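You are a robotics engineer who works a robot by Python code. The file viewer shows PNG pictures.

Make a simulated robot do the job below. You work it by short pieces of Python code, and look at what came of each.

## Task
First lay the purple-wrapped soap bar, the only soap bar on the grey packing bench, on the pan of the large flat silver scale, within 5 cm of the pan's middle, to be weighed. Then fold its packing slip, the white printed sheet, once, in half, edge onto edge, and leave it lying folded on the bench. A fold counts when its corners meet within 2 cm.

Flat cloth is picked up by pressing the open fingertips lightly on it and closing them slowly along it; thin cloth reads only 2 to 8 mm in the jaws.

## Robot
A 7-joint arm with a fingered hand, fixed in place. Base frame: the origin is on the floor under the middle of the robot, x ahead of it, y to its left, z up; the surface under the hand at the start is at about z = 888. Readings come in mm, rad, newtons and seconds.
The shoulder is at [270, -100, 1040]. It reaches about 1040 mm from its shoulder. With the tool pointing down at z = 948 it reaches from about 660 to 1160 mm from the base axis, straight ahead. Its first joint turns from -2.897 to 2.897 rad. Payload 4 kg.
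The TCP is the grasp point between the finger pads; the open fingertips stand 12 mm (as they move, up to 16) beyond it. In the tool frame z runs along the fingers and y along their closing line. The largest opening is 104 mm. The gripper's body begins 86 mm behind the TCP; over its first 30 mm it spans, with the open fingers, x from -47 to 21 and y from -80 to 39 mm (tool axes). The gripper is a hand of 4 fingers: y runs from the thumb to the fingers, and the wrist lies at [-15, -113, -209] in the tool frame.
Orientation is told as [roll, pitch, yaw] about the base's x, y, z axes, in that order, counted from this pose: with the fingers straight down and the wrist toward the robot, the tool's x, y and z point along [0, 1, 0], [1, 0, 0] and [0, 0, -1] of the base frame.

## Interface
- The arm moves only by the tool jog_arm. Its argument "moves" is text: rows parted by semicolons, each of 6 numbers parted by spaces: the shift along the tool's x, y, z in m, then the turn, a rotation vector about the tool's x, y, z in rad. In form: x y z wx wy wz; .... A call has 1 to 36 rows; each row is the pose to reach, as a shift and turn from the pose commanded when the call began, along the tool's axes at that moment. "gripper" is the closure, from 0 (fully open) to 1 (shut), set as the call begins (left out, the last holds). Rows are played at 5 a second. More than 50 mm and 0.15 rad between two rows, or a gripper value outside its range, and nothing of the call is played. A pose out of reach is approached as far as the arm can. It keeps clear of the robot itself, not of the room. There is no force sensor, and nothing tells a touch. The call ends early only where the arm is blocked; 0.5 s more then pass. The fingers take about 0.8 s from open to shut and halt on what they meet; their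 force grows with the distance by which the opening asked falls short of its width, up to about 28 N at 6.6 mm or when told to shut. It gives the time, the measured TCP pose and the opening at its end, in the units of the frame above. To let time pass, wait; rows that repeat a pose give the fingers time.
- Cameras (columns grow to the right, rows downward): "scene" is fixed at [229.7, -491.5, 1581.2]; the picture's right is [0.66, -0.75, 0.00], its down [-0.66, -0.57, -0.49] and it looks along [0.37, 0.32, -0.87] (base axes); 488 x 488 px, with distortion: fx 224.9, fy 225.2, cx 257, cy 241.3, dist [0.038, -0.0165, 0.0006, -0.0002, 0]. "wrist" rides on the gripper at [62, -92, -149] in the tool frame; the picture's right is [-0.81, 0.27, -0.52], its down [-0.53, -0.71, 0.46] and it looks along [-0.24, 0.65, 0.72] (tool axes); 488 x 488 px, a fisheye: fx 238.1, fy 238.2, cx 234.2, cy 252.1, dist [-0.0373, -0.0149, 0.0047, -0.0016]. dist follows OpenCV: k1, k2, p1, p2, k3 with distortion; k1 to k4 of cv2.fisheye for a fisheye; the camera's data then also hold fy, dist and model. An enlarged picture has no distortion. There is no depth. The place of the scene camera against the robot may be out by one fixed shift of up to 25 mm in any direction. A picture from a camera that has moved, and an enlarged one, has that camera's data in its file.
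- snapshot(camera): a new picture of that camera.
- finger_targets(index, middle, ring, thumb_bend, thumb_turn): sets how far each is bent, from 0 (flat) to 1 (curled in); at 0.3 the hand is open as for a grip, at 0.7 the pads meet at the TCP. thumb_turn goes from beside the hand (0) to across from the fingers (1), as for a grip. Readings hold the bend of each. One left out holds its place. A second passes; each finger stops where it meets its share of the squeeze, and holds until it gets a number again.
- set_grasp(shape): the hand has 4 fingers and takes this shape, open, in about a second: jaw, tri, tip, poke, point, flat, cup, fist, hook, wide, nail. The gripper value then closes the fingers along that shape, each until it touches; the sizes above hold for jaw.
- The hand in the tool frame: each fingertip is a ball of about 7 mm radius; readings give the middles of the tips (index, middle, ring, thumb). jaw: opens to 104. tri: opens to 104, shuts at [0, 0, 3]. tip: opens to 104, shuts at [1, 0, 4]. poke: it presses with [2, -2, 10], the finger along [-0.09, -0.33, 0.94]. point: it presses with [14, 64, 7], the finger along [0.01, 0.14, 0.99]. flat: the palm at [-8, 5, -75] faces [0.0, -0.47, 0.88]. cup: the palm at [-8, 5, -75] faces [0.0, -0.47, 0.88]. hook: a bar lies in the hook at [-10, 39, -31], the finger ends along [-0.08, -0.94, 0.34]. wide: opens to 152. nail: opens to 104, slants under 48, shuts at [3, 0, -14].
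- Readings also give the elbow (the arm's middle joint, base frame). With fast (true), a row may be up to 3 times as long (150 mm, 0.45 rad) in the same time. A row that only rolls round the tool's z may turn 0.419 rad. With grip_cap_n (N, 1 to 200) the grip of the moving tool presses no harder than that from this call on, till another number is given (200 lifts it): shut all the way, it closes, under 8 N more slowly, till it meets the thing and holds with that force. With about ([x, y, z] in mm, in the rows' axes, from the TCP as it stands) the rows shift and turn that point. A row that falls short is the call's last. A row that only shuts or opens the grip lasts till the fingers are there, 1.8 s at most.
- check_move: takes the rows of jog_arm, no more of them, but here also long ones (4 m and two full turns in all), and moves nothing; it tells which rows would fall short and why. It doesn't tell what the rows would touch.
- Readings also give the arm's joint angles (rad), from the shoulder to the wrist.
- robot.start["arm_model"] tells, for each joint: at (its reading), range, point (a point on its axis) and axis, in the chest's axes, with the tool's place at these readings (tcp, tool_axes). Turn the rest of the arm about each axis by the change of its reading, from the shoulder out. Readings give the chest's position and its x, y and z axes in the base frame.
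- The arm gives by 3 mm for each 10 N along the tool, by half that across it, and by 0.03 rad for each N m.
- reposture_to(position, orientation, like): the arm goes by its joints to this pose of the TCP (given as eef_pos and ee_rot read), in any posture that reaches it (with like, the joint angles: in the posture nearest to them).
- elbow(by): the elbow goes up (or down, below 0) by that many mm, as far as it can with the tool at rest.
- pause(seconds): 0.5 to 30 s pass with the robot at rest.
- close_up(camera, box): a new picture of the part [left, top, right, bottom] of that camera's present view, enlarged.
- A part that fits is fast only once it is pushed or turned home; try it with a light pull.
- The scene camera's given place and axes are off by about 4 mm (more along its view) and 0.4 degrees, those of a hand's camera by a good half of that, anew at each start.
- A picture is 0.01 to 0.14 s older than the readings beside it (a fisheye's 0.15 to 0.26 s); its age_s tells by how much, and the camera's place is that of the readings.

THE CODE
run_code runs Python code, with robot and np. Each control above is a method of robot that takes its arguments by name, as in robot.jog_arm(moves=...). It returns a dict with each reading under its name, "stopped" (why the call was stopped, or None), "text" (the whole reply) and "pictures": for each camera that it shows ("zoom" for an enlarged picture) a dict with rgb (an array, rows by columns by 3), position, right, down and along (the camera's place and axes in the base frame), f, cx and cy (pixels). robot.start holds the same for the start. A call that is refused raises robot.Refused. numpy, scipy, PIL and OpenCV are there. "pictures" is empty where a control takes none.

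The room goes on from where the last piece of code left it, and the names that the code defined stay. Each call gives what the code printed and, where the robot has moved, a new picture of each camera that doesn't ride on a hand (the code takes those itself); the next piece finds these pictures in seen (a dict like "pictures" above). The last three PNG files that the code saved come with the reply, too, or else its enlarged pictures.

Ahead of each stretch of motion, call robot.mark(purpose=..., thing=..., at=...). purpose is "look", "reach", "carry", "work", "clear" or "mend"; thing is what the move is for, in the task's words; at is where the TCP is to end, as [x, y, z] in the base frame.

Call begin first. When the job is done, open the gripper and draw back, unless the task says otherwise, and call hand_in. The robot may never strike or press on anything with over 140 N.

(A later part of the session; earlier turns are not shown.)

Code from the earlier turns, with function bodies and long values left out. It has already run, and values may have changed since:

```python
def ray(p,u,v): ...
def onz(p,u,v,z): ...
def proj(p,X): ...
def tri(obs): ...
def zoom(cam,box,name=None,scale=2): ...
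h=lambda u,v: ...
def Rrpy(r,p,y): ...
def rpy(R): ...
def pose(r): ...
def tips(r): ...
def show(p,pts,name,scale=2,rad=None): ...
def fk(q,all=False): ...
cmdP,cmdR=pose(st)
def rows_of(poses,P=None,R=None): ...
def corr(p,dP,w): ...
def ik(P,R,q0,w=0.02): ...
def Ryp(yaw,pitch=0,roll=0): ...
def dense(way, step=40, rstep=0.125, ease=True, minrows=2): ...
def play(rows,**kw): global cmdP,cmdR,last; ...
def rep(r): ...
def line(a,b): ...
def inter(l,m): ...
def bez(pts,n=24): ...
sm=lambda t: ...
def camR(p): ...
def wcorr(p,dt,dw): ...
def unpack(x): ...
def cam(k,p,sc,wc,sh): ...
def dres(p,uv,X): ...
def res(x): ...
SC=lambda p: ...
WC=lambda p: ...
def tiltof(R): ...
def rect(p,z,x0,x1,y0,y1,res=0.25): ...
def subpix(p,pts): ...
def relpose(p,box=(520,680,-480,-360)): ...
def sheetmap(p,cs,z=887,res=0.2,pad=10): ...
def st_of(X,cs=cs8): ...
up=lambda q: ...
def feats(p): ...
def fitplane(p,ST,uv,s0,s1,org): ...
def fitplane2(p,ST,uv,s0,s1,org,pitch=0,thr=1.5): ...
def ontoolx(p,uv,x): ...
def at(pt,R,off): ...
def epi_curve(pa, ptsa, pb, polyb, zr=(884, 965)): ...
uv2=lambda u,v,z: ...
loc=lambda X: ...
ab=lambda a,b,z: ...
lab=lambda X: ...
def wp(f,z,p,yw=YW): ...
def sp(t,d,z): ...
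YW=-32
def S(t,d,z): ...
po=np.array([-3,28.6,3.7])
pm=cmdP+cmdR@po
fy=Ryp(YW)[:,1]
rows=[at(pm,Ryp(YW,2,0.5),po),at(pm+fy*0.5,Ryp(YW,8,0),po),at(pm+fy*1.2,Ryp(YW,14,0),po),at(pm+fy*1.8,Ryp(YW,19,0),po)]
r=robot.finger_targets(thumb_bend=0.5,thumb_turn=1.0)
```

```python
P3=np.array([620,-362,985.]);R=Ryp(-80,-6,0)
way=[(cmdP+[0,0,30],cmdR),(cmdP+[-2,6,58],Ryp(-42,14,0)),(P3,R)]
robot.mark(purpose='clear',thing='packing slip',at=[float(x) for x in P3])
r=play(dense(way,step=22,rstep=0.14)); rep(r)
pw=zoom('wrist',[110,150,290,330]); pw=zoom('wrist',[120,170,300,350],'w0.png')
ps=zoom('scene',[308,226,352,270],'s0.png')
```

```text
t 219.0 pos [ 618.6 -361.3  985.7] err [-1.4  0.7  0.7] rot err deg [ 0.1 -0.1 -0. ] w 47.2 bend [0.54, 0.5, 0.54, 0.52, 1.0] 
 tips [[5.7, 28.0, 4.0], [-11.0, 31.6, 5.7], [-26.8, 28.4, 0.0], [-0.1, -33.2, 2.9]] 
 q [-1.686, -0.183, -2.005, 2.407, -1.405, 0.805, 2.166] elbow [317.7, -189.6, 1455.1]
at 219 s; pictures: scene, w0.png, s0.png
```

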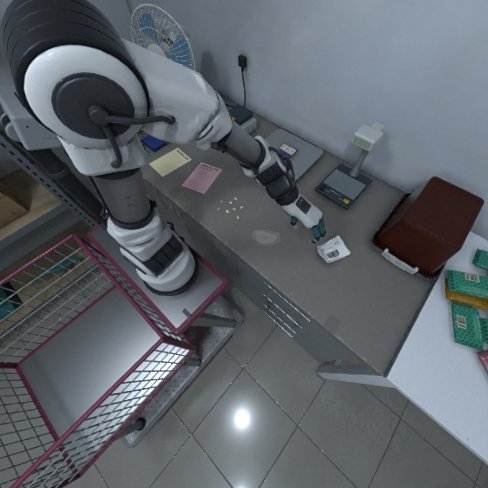

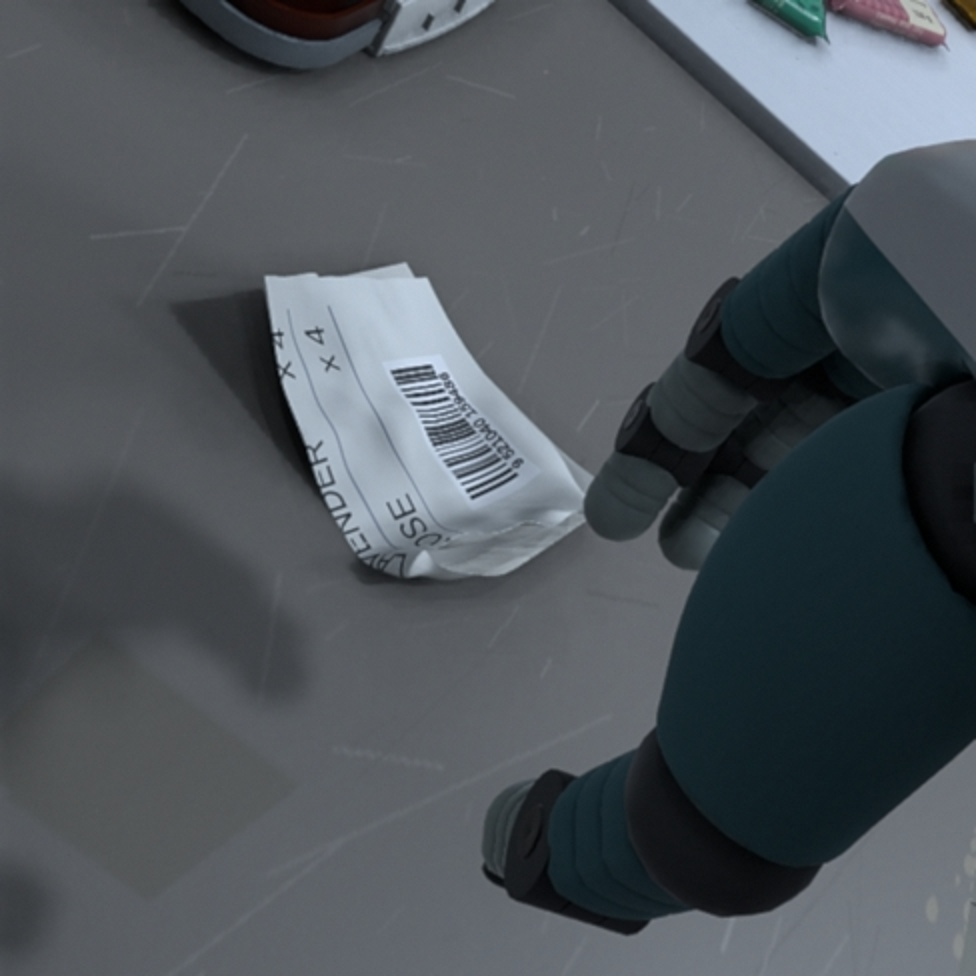

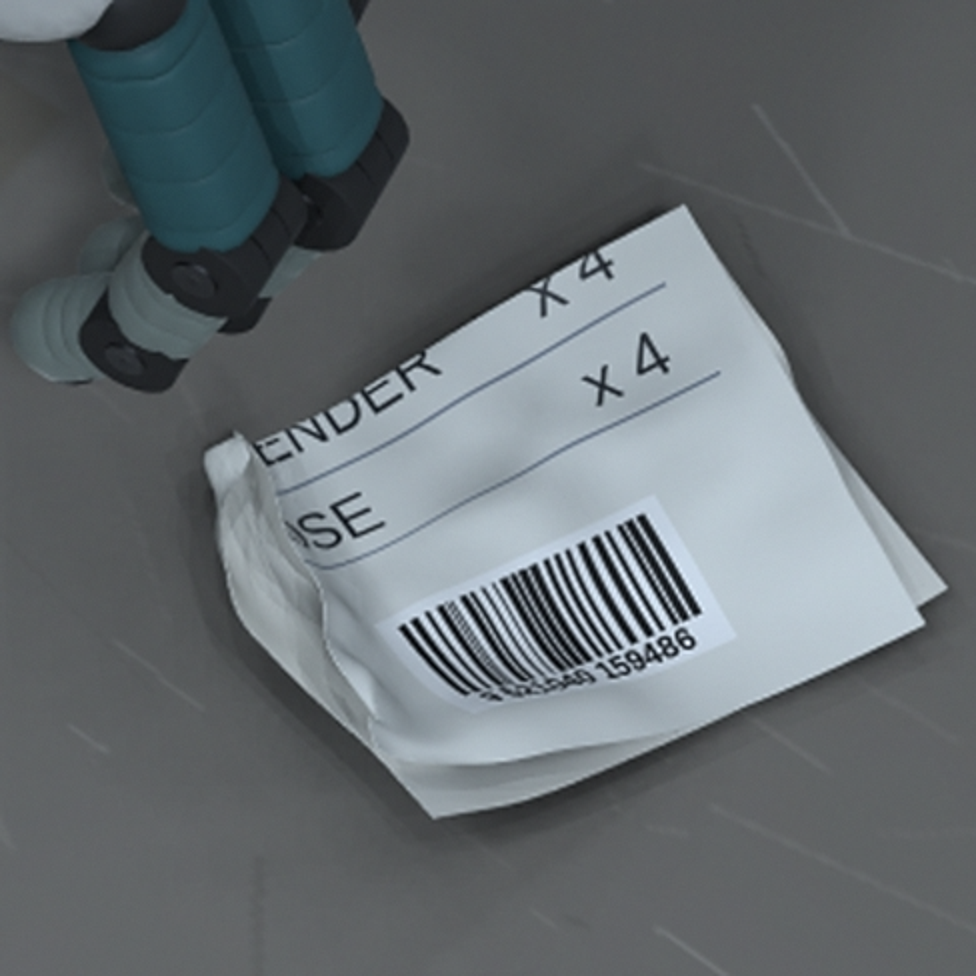

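```python
pwM,psM=pw,ps
P3=np.array([598,-345,1000.]);R=Ryp(-80,-6,0)
robot.mark(purpose='clear',thing='packing slip',at=[float(x) for x in P3])
r=play(dense([(P3,R)],step=12),gripper=0.0); rep(r)
pw=zoom('wrist',[110,150,290,330]); pw=zoom('wrist',[135,195,225,285],'w0.png')
ps=zoom('scene',[313,230,353,270],'s0.png')
```

```text
t 220.4 pos [ 597.  -344.1 1000.9] err [-1.   0.9  0.9] rot err deg [0. 0. 0.] w 97.6 bend [0.32, 0.3, 0.3, 0.34, 0.97] 
 tips [[5.8, 54.5, 4.3], [-10.9, 59.1, 4.0], [-26.2, 60.4, 0.5], [-0.3, -60.0, 0.6]] 
 q [-1.595, 0.003, -1.969, 2.457, -1.257, 0.653, 2.059] elbow [308.7, -114.2, 1465.1]
at 221 s; pictures: scene, w0.png, s0.png
```

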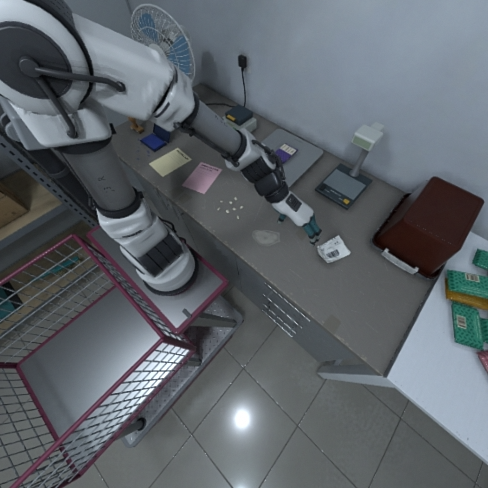

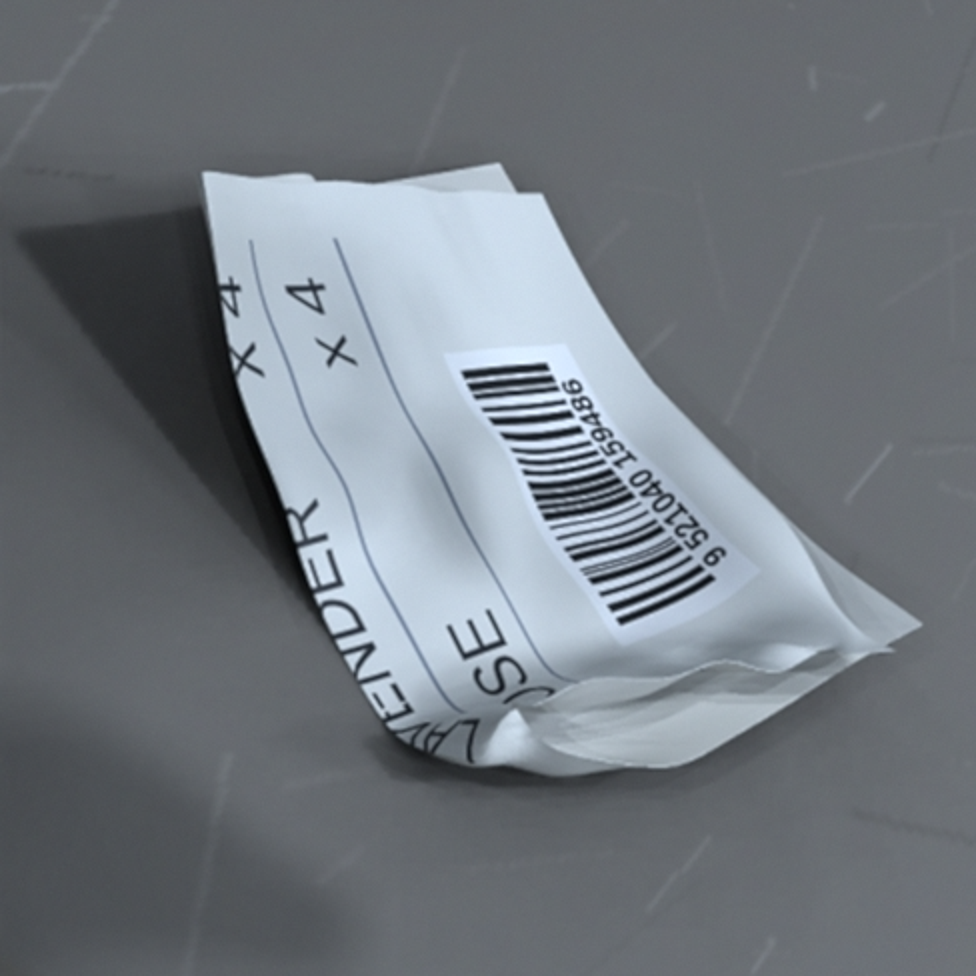

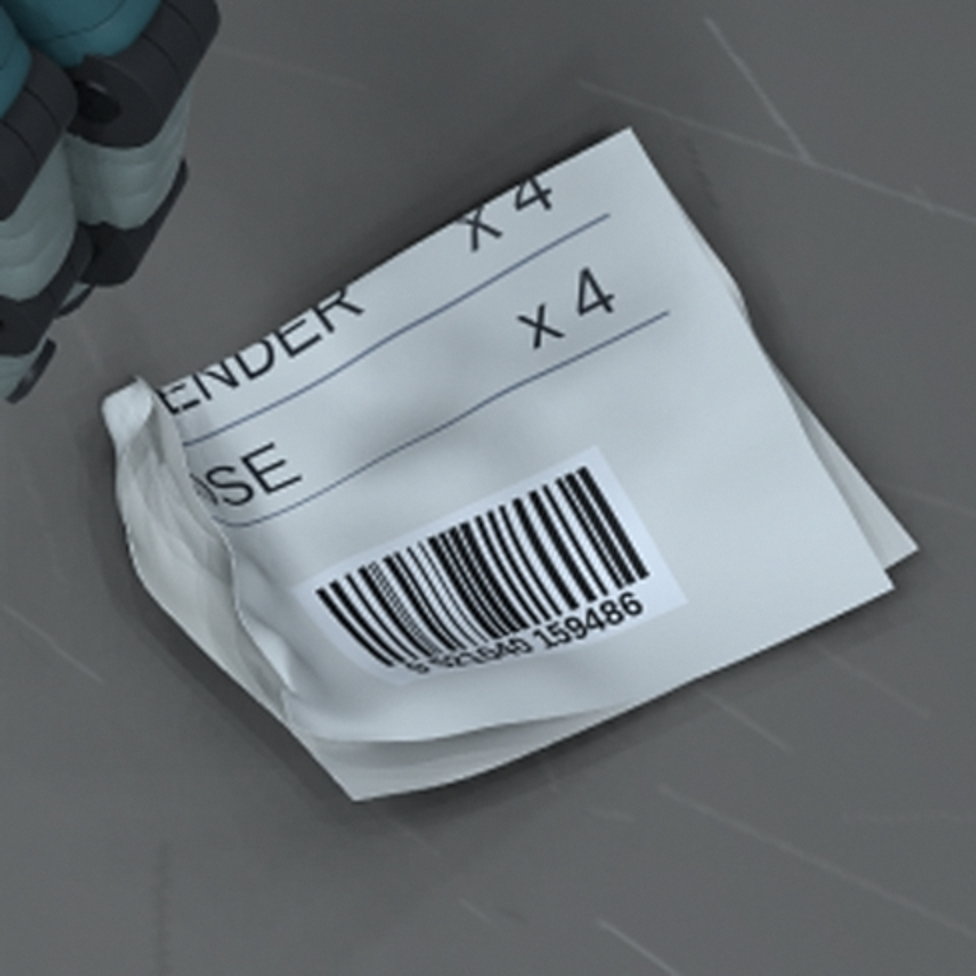

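```python
pwN,psN=pw,ps
a_,b_=WC(pwN),SC(psN)
G={}
for n,a,b in [('BR',(541,194),(894,587)),('TR',(499,163),(919,548)),('BL',(893,650),(290,730)),('TL',(922,625),(355,801)),('spineR',(203,171),(630,127)),
   ('spineLtop',(517,709),(140,376)),('flapLmid',(718,661),(232,553)),('baseLknee',(675,767),(135,570)),('line2R',(335,238),(669,312)),('barLtop',(622,623),(319,592)),('barRbot',(547,365),(647,575))]:
    X,e=tri([(a_,*h(*a)),(b_,*h(*b))]);G[n]=X;print(n,X,np.round(e,1))
print('right gap',np.linalg.norm(G['BR']-G['TR']),'left gap',np.linalg.norm(G['BL']-G['TL']))
p3=zoom('wrist',[190,235,230,275],'w1.png')
p2=zoom('scene',[316,250,334,268],'s1.png')
```

```text
BR [ 698.8 -504.3  895. ] [0.1 0.1]
TR [ 706.6 -503.8  894.7] [0.1 0.1]
BL [ 614.7 -455.6  915.4] [0.4 0.4]
TL [ 613.4 -467.2  911.8] [0. 0.]
spineR [ 721.9 -440.3  917.8] [0. 0.]
spineLtop [ 647.9 -410.5  911.1] [0.2 0.2]
flapLmid [ 632.4 -435.3  913.5] [0.2 0.2]
baseLknee [ 627.8 -425.9  902.8] [0.1 0.1]
line2R [ 709.2 -459.1  904.6] [0. 0.]
barLtop [ 645.7 -445.9  895.7] [0.1 0.1]
barRbot [ 679.1 -478.   893.3] [0. 0.]
right gap 7.7931772507743045 left gap 12.217854091988448
at 224 s; pictures: w1.png, s1.png
```

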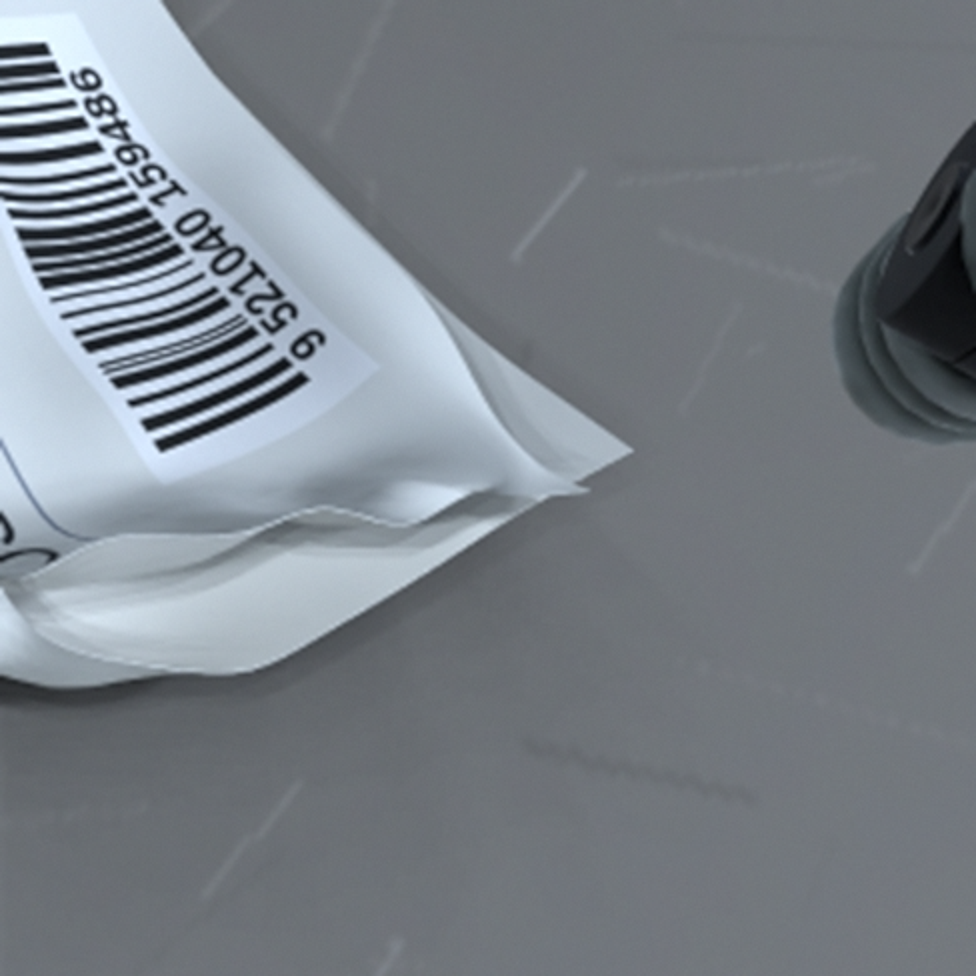

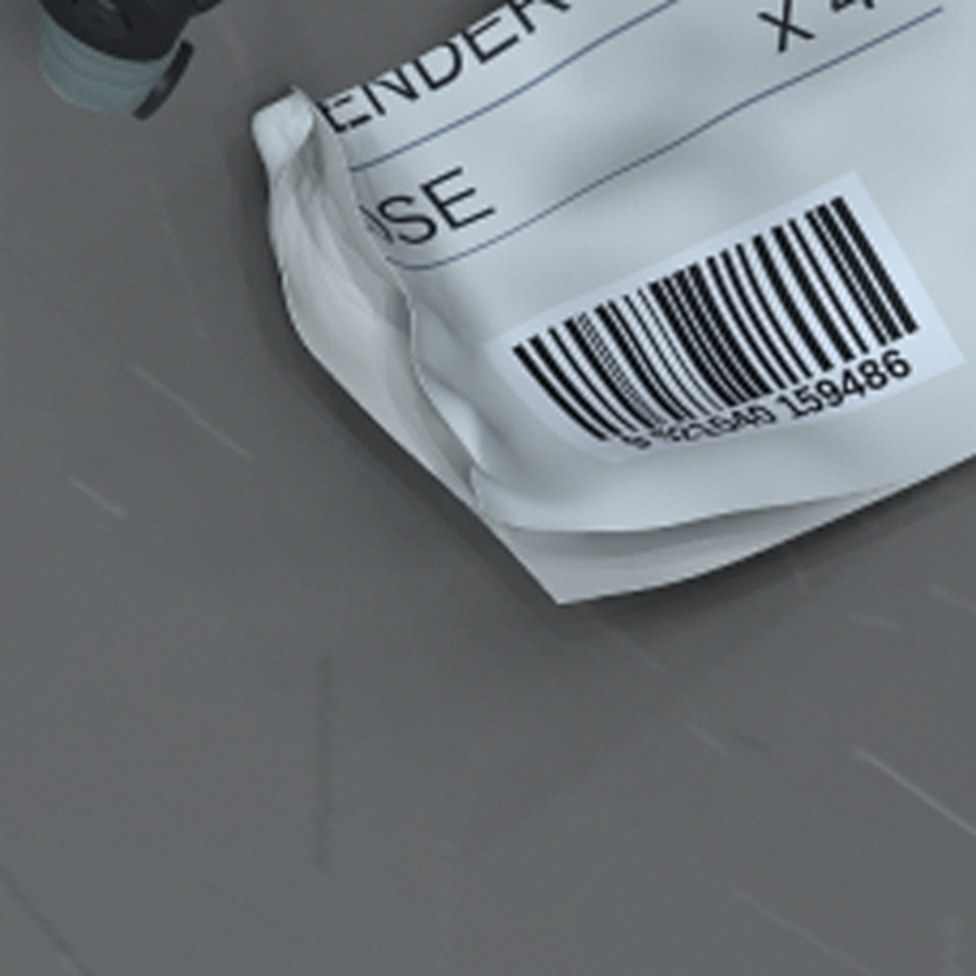

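```python
SL=np.array([634.5,-397.5,0]);et=np.array([0.931,-0.365,0]);ed=np.array([-0.365,-0.931,0])
YW=-39
R=Ryp(YW,5,-1)
po=np.array([0,9.3,3.8]);bias=np.array([-0.5,1.0,0])
def S(t,d,z): return SL+et*t+ed*d+[0,0,z]-bias
way=[at(S(50,10,975),Ryp(-52,1,0),po),at(S(63.5,29,940),R,po)]
rows=dense(way,step=24,rstep=0.14,ease=False)+[at(S(63.5,29,z),R,po) for z in (924,911,901,895,891.5)]
print(robot.check_move(moves=rows_of(rows))['text'][:100])
robot.mark(purpose='mend',thing='packing slip',at=[float(x) for x in rows[-1][0]])
r=play(rows,gripper=0.96); rep(r); print(tips(r))
pw=zoom('wrist',[110,190,310,390]); pw=zoom('wrist',[160,190,310,340],'w0.png')
ps=zoom('scene',[313,230,353,270],'s0.png')
```

```text
every row is in reach
fingertips at the last pose, as now bent (base frame): [[721.0, -471.0, 889.0]
t 228.7 pos [ 676.3 -441.9  899. ] err [-0.3  1.1  2.9] rot err deg [-0.3 -0.2  0. ] w 5.5 bend [0.7, 0.69, 0.68, 0.68, 1.0] 
 tips [[6.2, 7.6, 2.7], [-11.4, 9.6, 3.7], [-27.5, 10.1, 1.1], [-0.1, -10.2, 3.1]] 
 q [-1.63, -0.599, -2.168, 2.189, -1.674, 0.45, 1.435] elbow [319.2, -355.1, 1378.3]
[[ 685.9 -441.7  895.6]
 [ 676.3 -456.7  894.7]
 [ 666.8 -469.6  897.6]
 [ 668.1 -435.5  896.7]]
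at 229 s; pictures: scene, w0.png, s0.png
```

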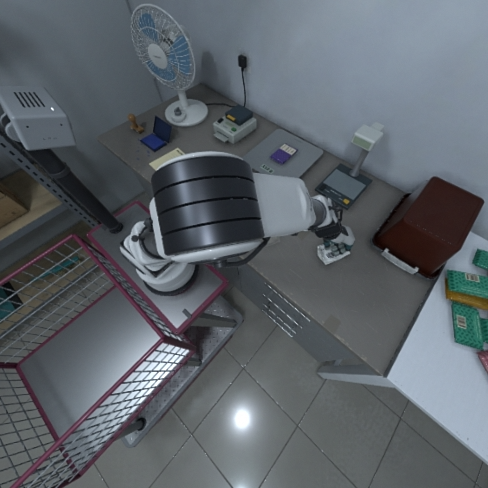

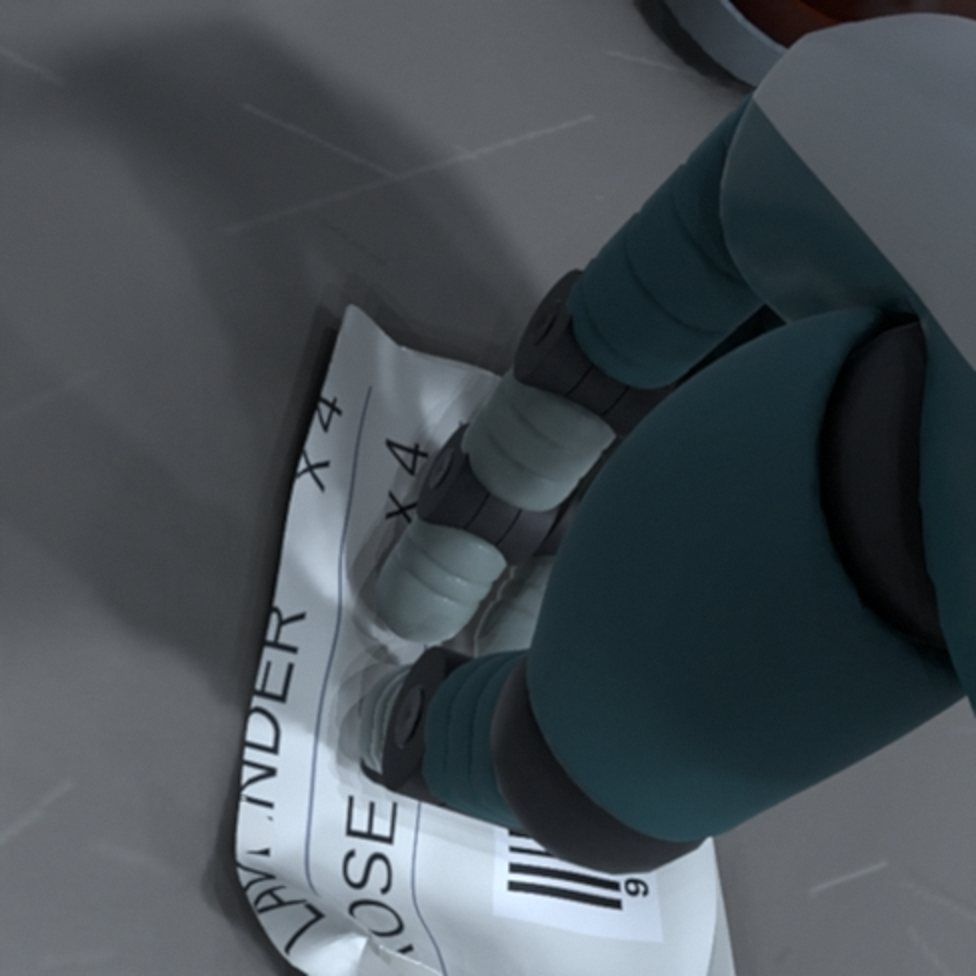

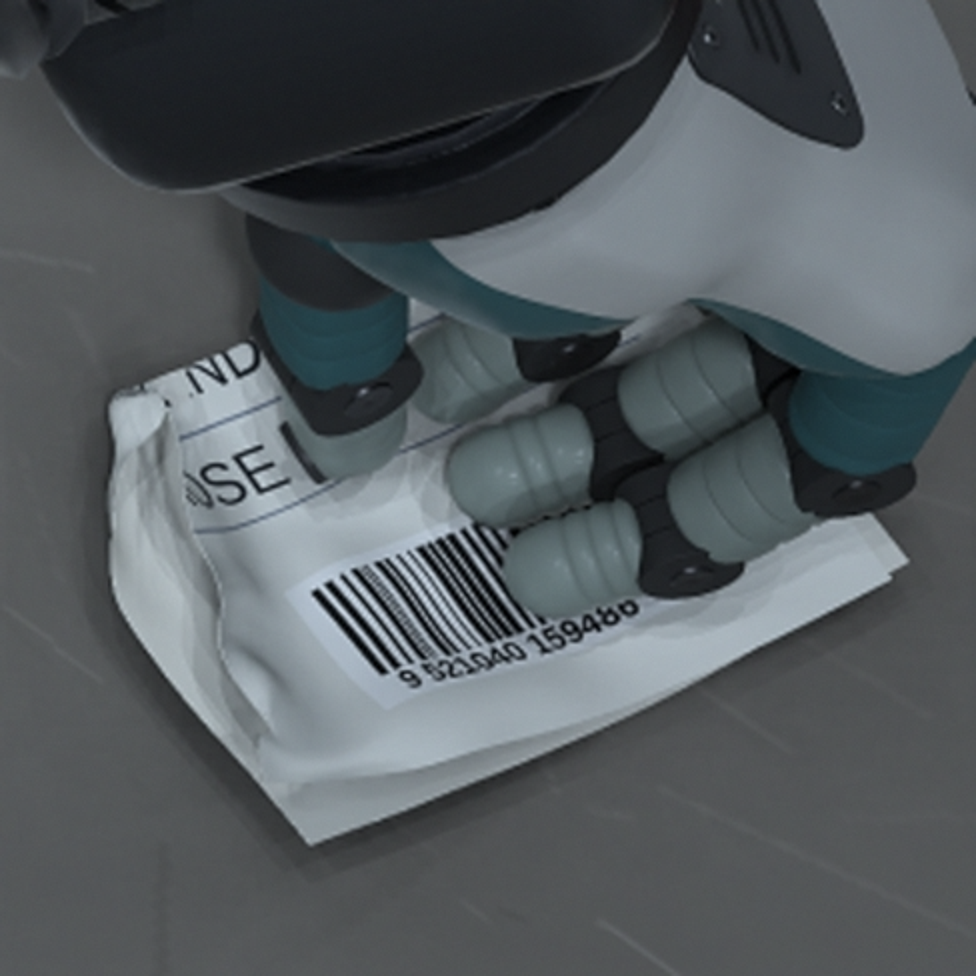

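```python
r=robot.finger_targets(thumb_bend=0.39,thumb_turn=1.0); last=r; rep(r); print(tips(r))
pw=zoom('wrist',[110,190,310,390]); pw=zoom('wrist',[150,220,320,390],'w0.png')
ps=zoom('scene',[308,230,348,270],'s0.png')
```

```text
t 229.6 pos [ 676.5 -441.7  899.1] err [-0.1  1.3  3. ] rot err deg [-0.4 -0.2  0.1] w 32.7 bend [0.71, 0.7, 0.68, 0.46, 1.0] 
 tips [[6.3, 5.7, 2.4], [-10.5, 7.4, 3.0], [-27.5, 10.1, 1.1], [0.0, -40.9, 3.4]] 
 q [-1.632, -0.6, -2.168, 2.187, -1.672, 0.45, 1.433] elbow [321.1, -355.1, 1377.7]
[[ 684.7 -440.3  896.1]
 [ 675.4 -454.4  895.7]
 [ 667.  -469.4  897.8]
 [ 644.5 -415.9  899. ]]
at 230 s; pictures: scene, w0.png, s0.png
```

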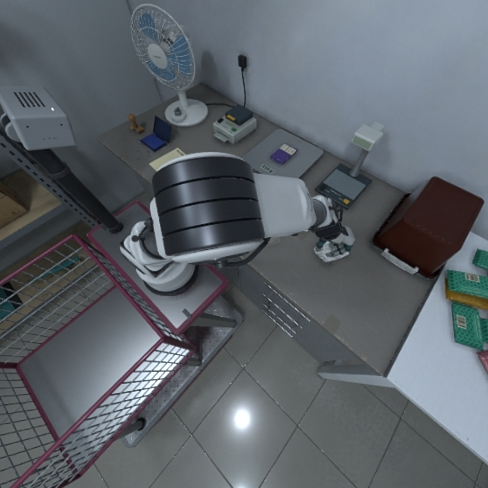

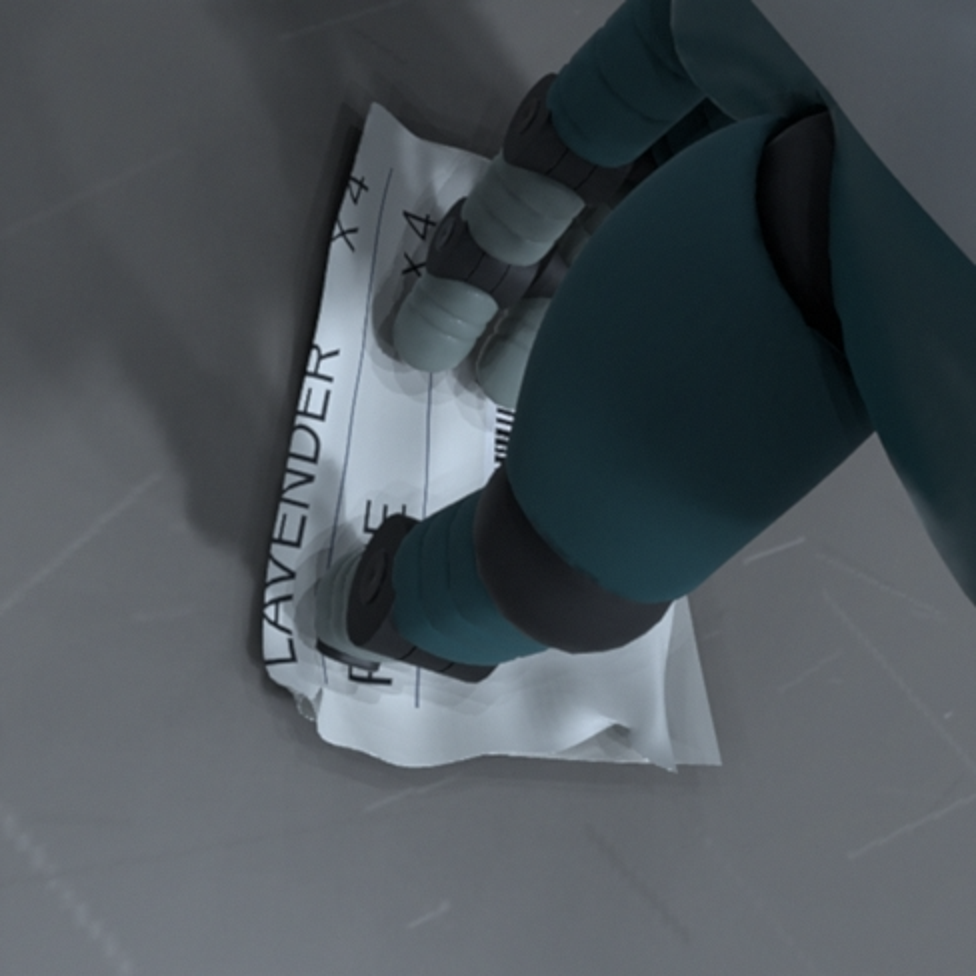

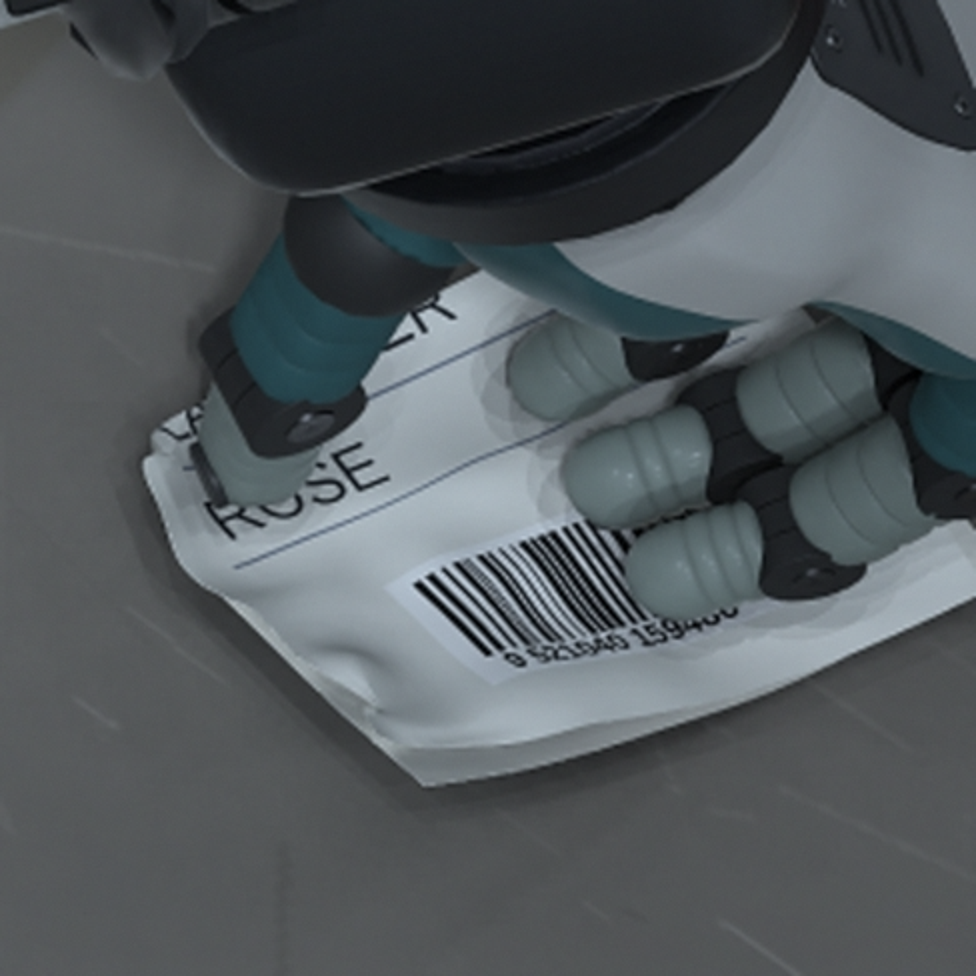

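```python
r=robot.pause(seconds=5); last=r; rep(r); print(tips(r))
pw=zoom('wrist',[150,220,320,390],'w0.png')
ps=zoom('scene',[308,230,348,270],'s0.png')
```

```text
t 234.6 pos [ 676.3 -441.6  899.1] err [-0.3  1.4  3. ] rot err deg [-0.4 -0.2  0.1] w 38.1 bend [0.71, 0.7, 0.68, 0.45, 0.99] 
 tips [[6.3, 5.7, 2.4], [-10.5, 7.4, 3.0], [-27.5, 10.1, 1.1], [-0.3, -46.6, 2.0]] 
 q [-1.63, -0.6, -2.168, 2.187, -1.67, 0.45, 1.433] elbow [321.1, -355.1, 1377.7]
[[ 684.5 -440.2  896.1]
 [ 675.2 -454.3  895.7]
 [ 666.8 -469.3  897.8]
 [ 639.8 -412.6  900.9]]
at 235 s; pictures: scene, w0.png, s0.png
```

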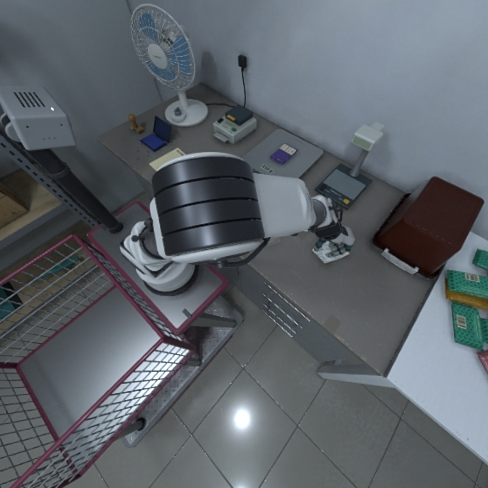

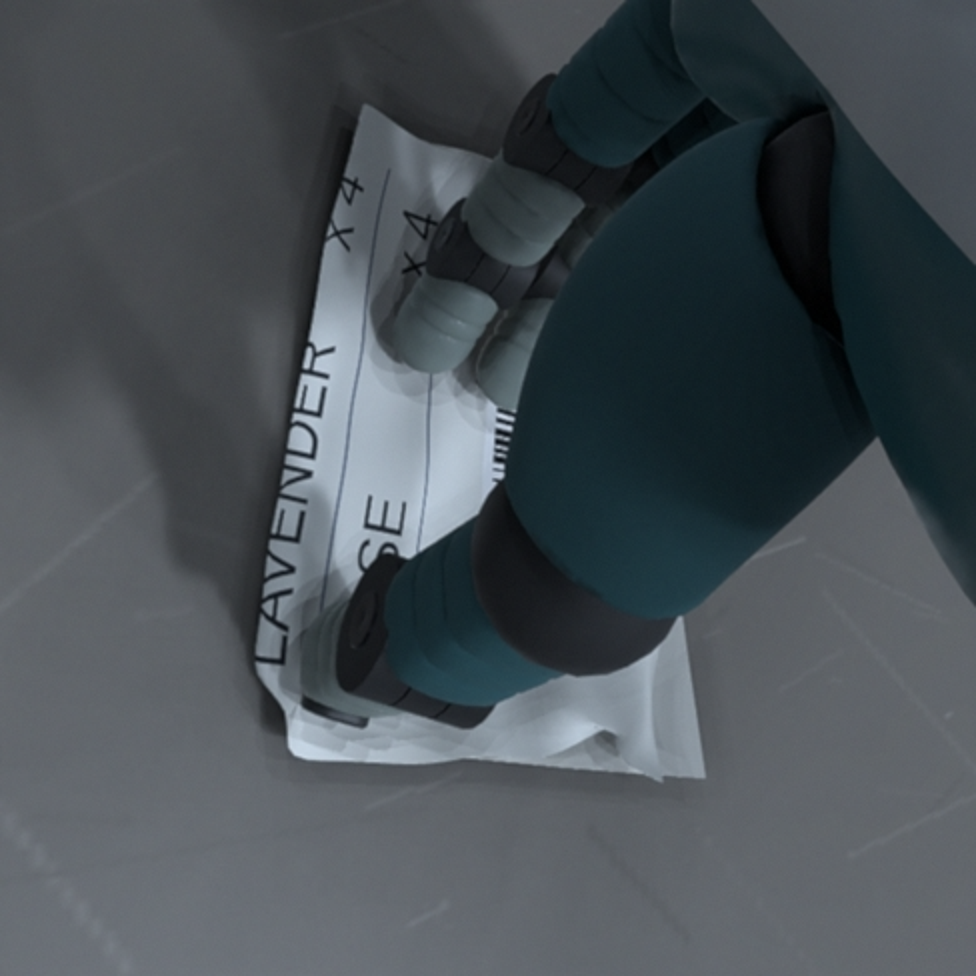

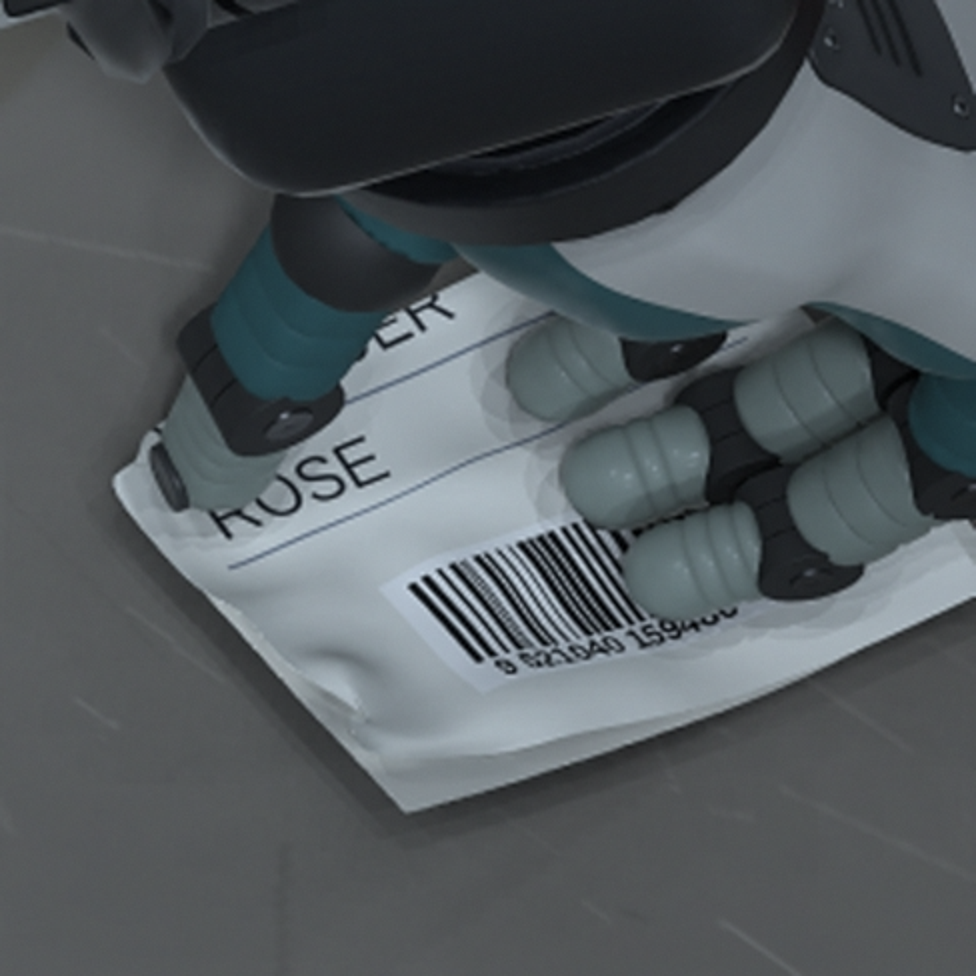

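```python
po=np.array([-2,6.5,2.7]); pm=cmdP+cmdR@po
R1=Ryp(YW,15,-1)
rows=[at(pm+[0,0,0.5],Ryp(YW,10,-1),po),at(pm+[0,0,2],R1,po),at(pm+[0,0,9],R1,po),at(pm+[0,0,22],R1,po),at(pm+[0,0,40],R1,po),at(pm+[-4,6,60],Ryp(YW-4,12,-1),po)]
P3=np.array([598,-345,1000.]);R=Ryp(-80,-6,0)
robot.mark(purpose='clear',thing='packing slip',at=[float(x) for x in P3])
r=play(rows)
r=play(dense([(P3,R)],step=30,rstep=0.14),gripper=0.0); rep(r)
pw=zoom('wrist',[110,150,290,330]); pw=zoom('wrist',[135,195,225,285],'w0.png')
ps=zoom('scene',[311,230,351,270],'s0.png')
```

```text
t 238.2 pos [ 597.3 -342.1 1001.6] err [-0.7  2.9  1.6] rot err deg [-0.  -0.3 -0. ] w 98.3 bend [0.31, 0.3, 0.3, 0.33, 0.97] 
 tips [[6.3, 56.6, 3.7], [-10.4, 59.2, 4.8], [-26.9, 60.1, 1.2], [-0.5, -59.6, 2.5]] 
 q [-1.66, 0.007, -2.033, 2.461, -1.262, 0.649, 2.066] elbow [305.2, -112.9, 1465.8]
at 238 s; pictures: scene, w0.png, s0.png
```

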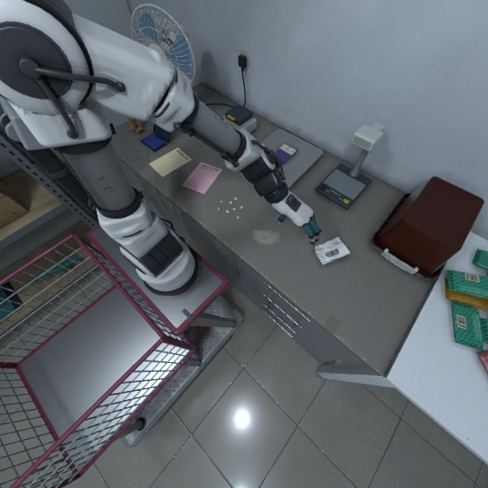

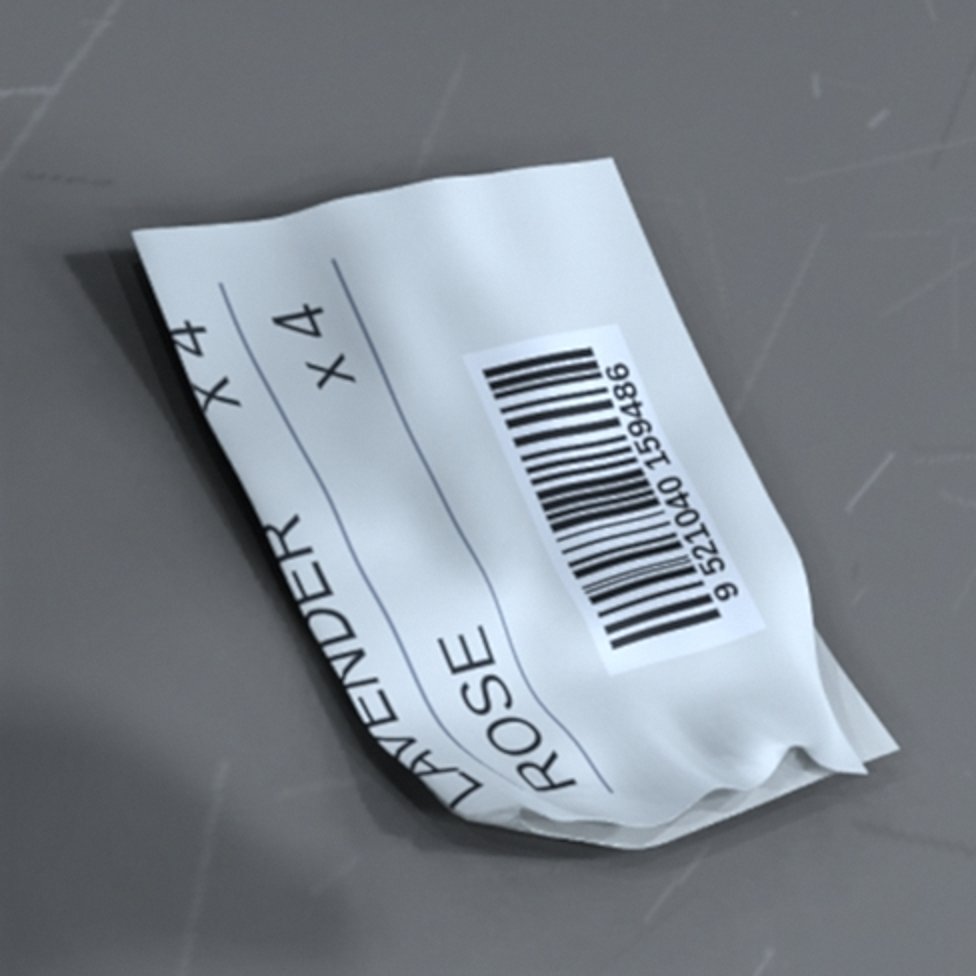

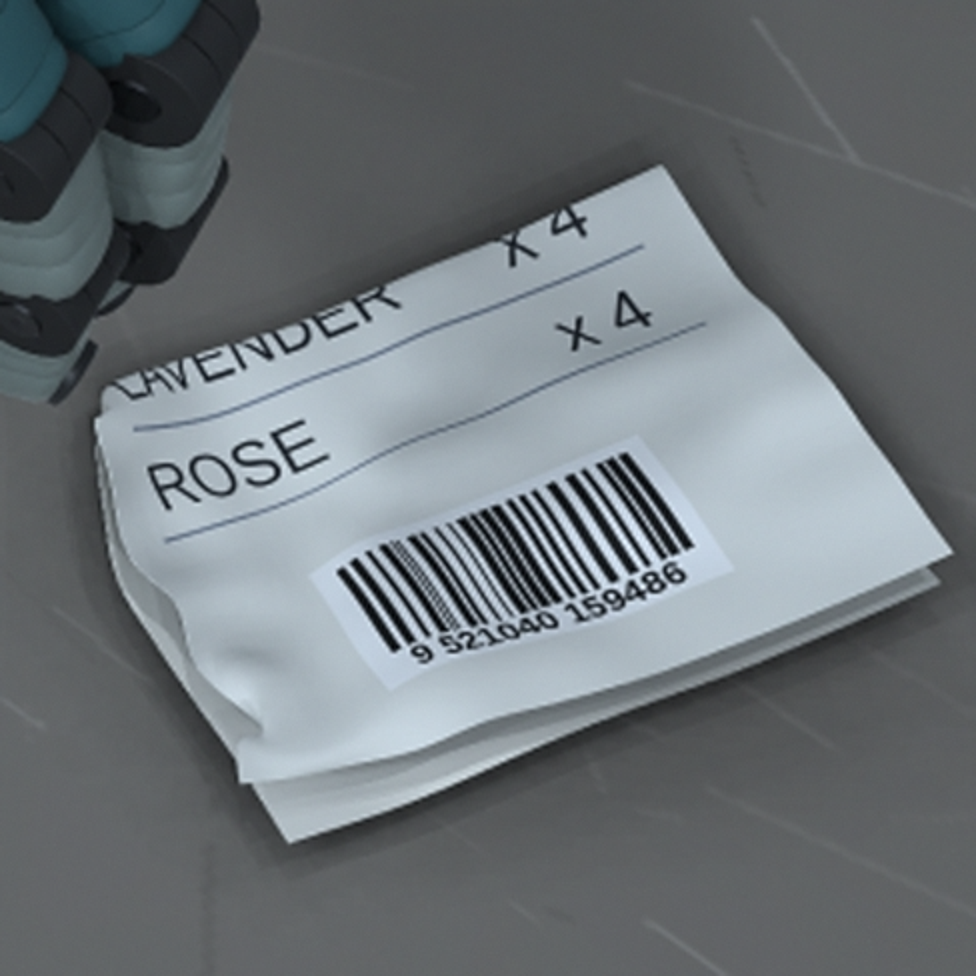

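```python
pwO=zoom('wrist',[135,195,225,285]);psO=ps
a_,b_=WC(pw),SC(psO)
G={}
for n,a,b in [('BR',(613,158),(954,552)),('BL',(867,773),(240,781)),('TL',(900,749),(290,843)),('spineR',(132,232),(662,164)),
   ('spineLtop',(523,808),(97,419)),('spineL',(466,818),(103,390)),('line2R',(333,258),(706,323)),('line2L',(611,793),(165,542)),('barLtop',(614,646),(341,571)),('barRbot',(592,350),(689,548)),('Zk',(797,746),(263,730))]:
    X,e=tri([(a_,*h(*a)),(b_,*h(*b))]);G[n]=X;print(n,X,np.round(e,1))
print('left gap',np.linalg.norm(G['BL']-G['TL']))
for z in (887.5,890,893,896,899):
    T=onz(b_,*h(941,585),z);print(z,T,'gap',np.linalg.norm(T-G['BR']),'to TL',np.linalg.norm(T-G['TL']),'to spineR',np.linalg.norm(T-G['spineR']),'wrist px',np.array(proj(a_,T))*2)
p2=zoom('scene',[338,243,356,261],'s1.png')
```

```text
BR [ 693.8 -502.5  909.9] [0.7 0.7]
BL [ 607.8 -448.5  899. ] [0.9 0.9]
TL [ 605.7 -458.3  896.8] [1. 1.]
spineR [ 728.8 -440.2  898.4] [0.5 0.5]
spineLtop [ 640.2 -404.   901.6] [0.2 0.2]
spineL [ 645.6 -401.   897.9] [0.9 0.9]
line2R [ 709.7 -458.6  899.7] [0.4 0.4]
line2L [ 633.5 -420.5  894.8] [0.7 0.7]
barLtop [ 646.  -441.1  894.4] [0.8 0.8]
barRbot [ 676.  -475.3  902.1] [0.5 0.5]
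Zk [ 617.7 -446.5  896.3] [0.8 0.8]
left gap 10.265684002487669
887.5 [ 704.2 -504.3  887.5] gap 24.74683094627884 to TL 109.12814648388817 to spineR 69.50287381490875 wrist px [[506.1 198.8]]
890 [ 702.5 -504.2  890. ] gap 21.78165133981127 to TL 107.40528992294418 to spineR 69.73467231078791 wrist px [[520.6 195.6]]
893 [ 700.5 -504.2  893. ] gap 18.244506235458594 to TL 105.41446334530714 to spineR 70.1828656272119 wrist px [[538.2 191.8]]
896 [ 698.5 -504.1  896. ] gap 14.74597317965532 to TL 103.51174767087701 to spineR 70.81316810844186 wrist px [[555.9 188. ]]
899 [ 696.4 -504.1  899. ] gap 11.321902967583963 to TL 101.70208834597453 to spineR 71.62077193115448 wrist px [[573.8 184.1]]
at 238 s; pictures: s1.png
```

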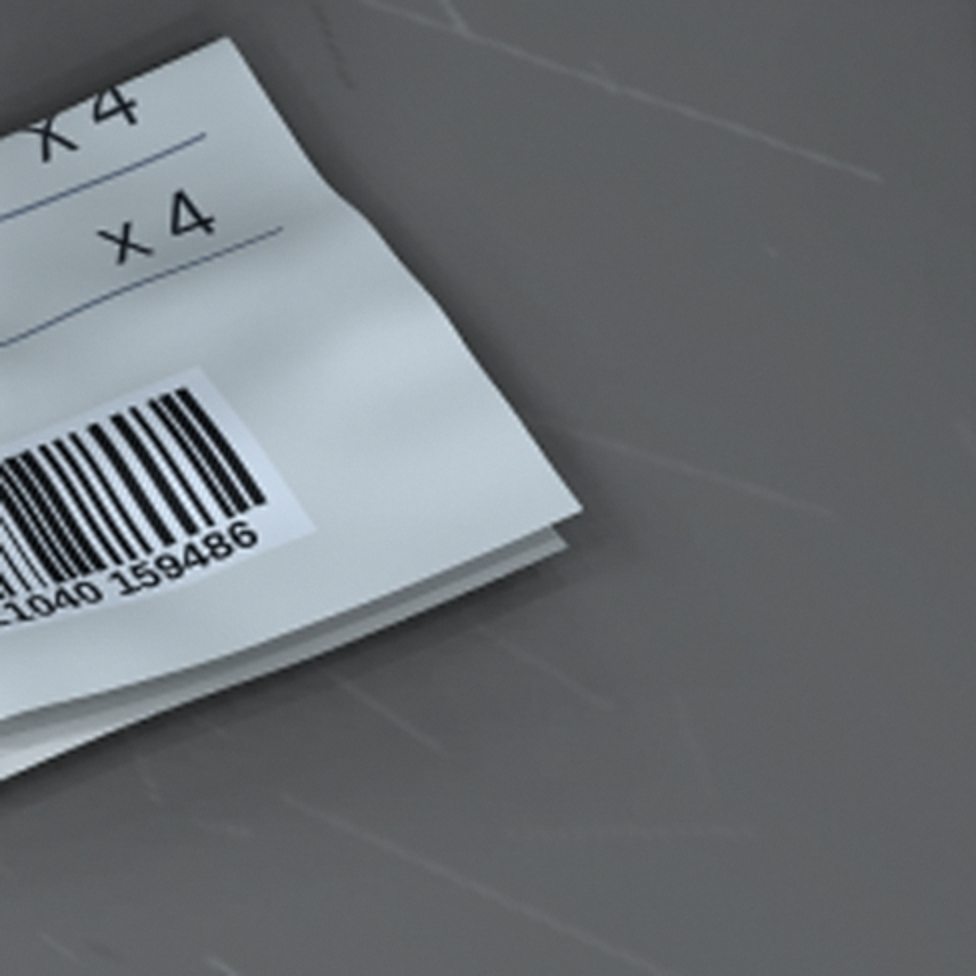

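```python
r=robot.pause(seconds=2); last=r; rep(r)
pwO=zoom('wrist',[135,195,225,285],'w0.png');psO=zoom('scene',[311,230,351,270],'s0.png')
```

```text
t 240.2 pos [ 597.6 -342.2 1001.5] err [-0.4  2.8  1.5] rot err deg [ 0.  -0.2  0.1] w 98.3 bend [0.31, 0.3, 0.3, 0.33, 0.97] 
 tips [[6.3, 56.6, 3.7], [-10.4, 59.2, 4.8], [-26.9, 60.1, 1.2], [-0.5, -59.6, 2.5]] 
 q [-1.66, 0.007, -2.033, 2.459, -1.26, 0.649, 2.063] elbow [305.5, -113.0, 1463.6]
at 240 s; pictures: scene, w0.png, s0.png
```

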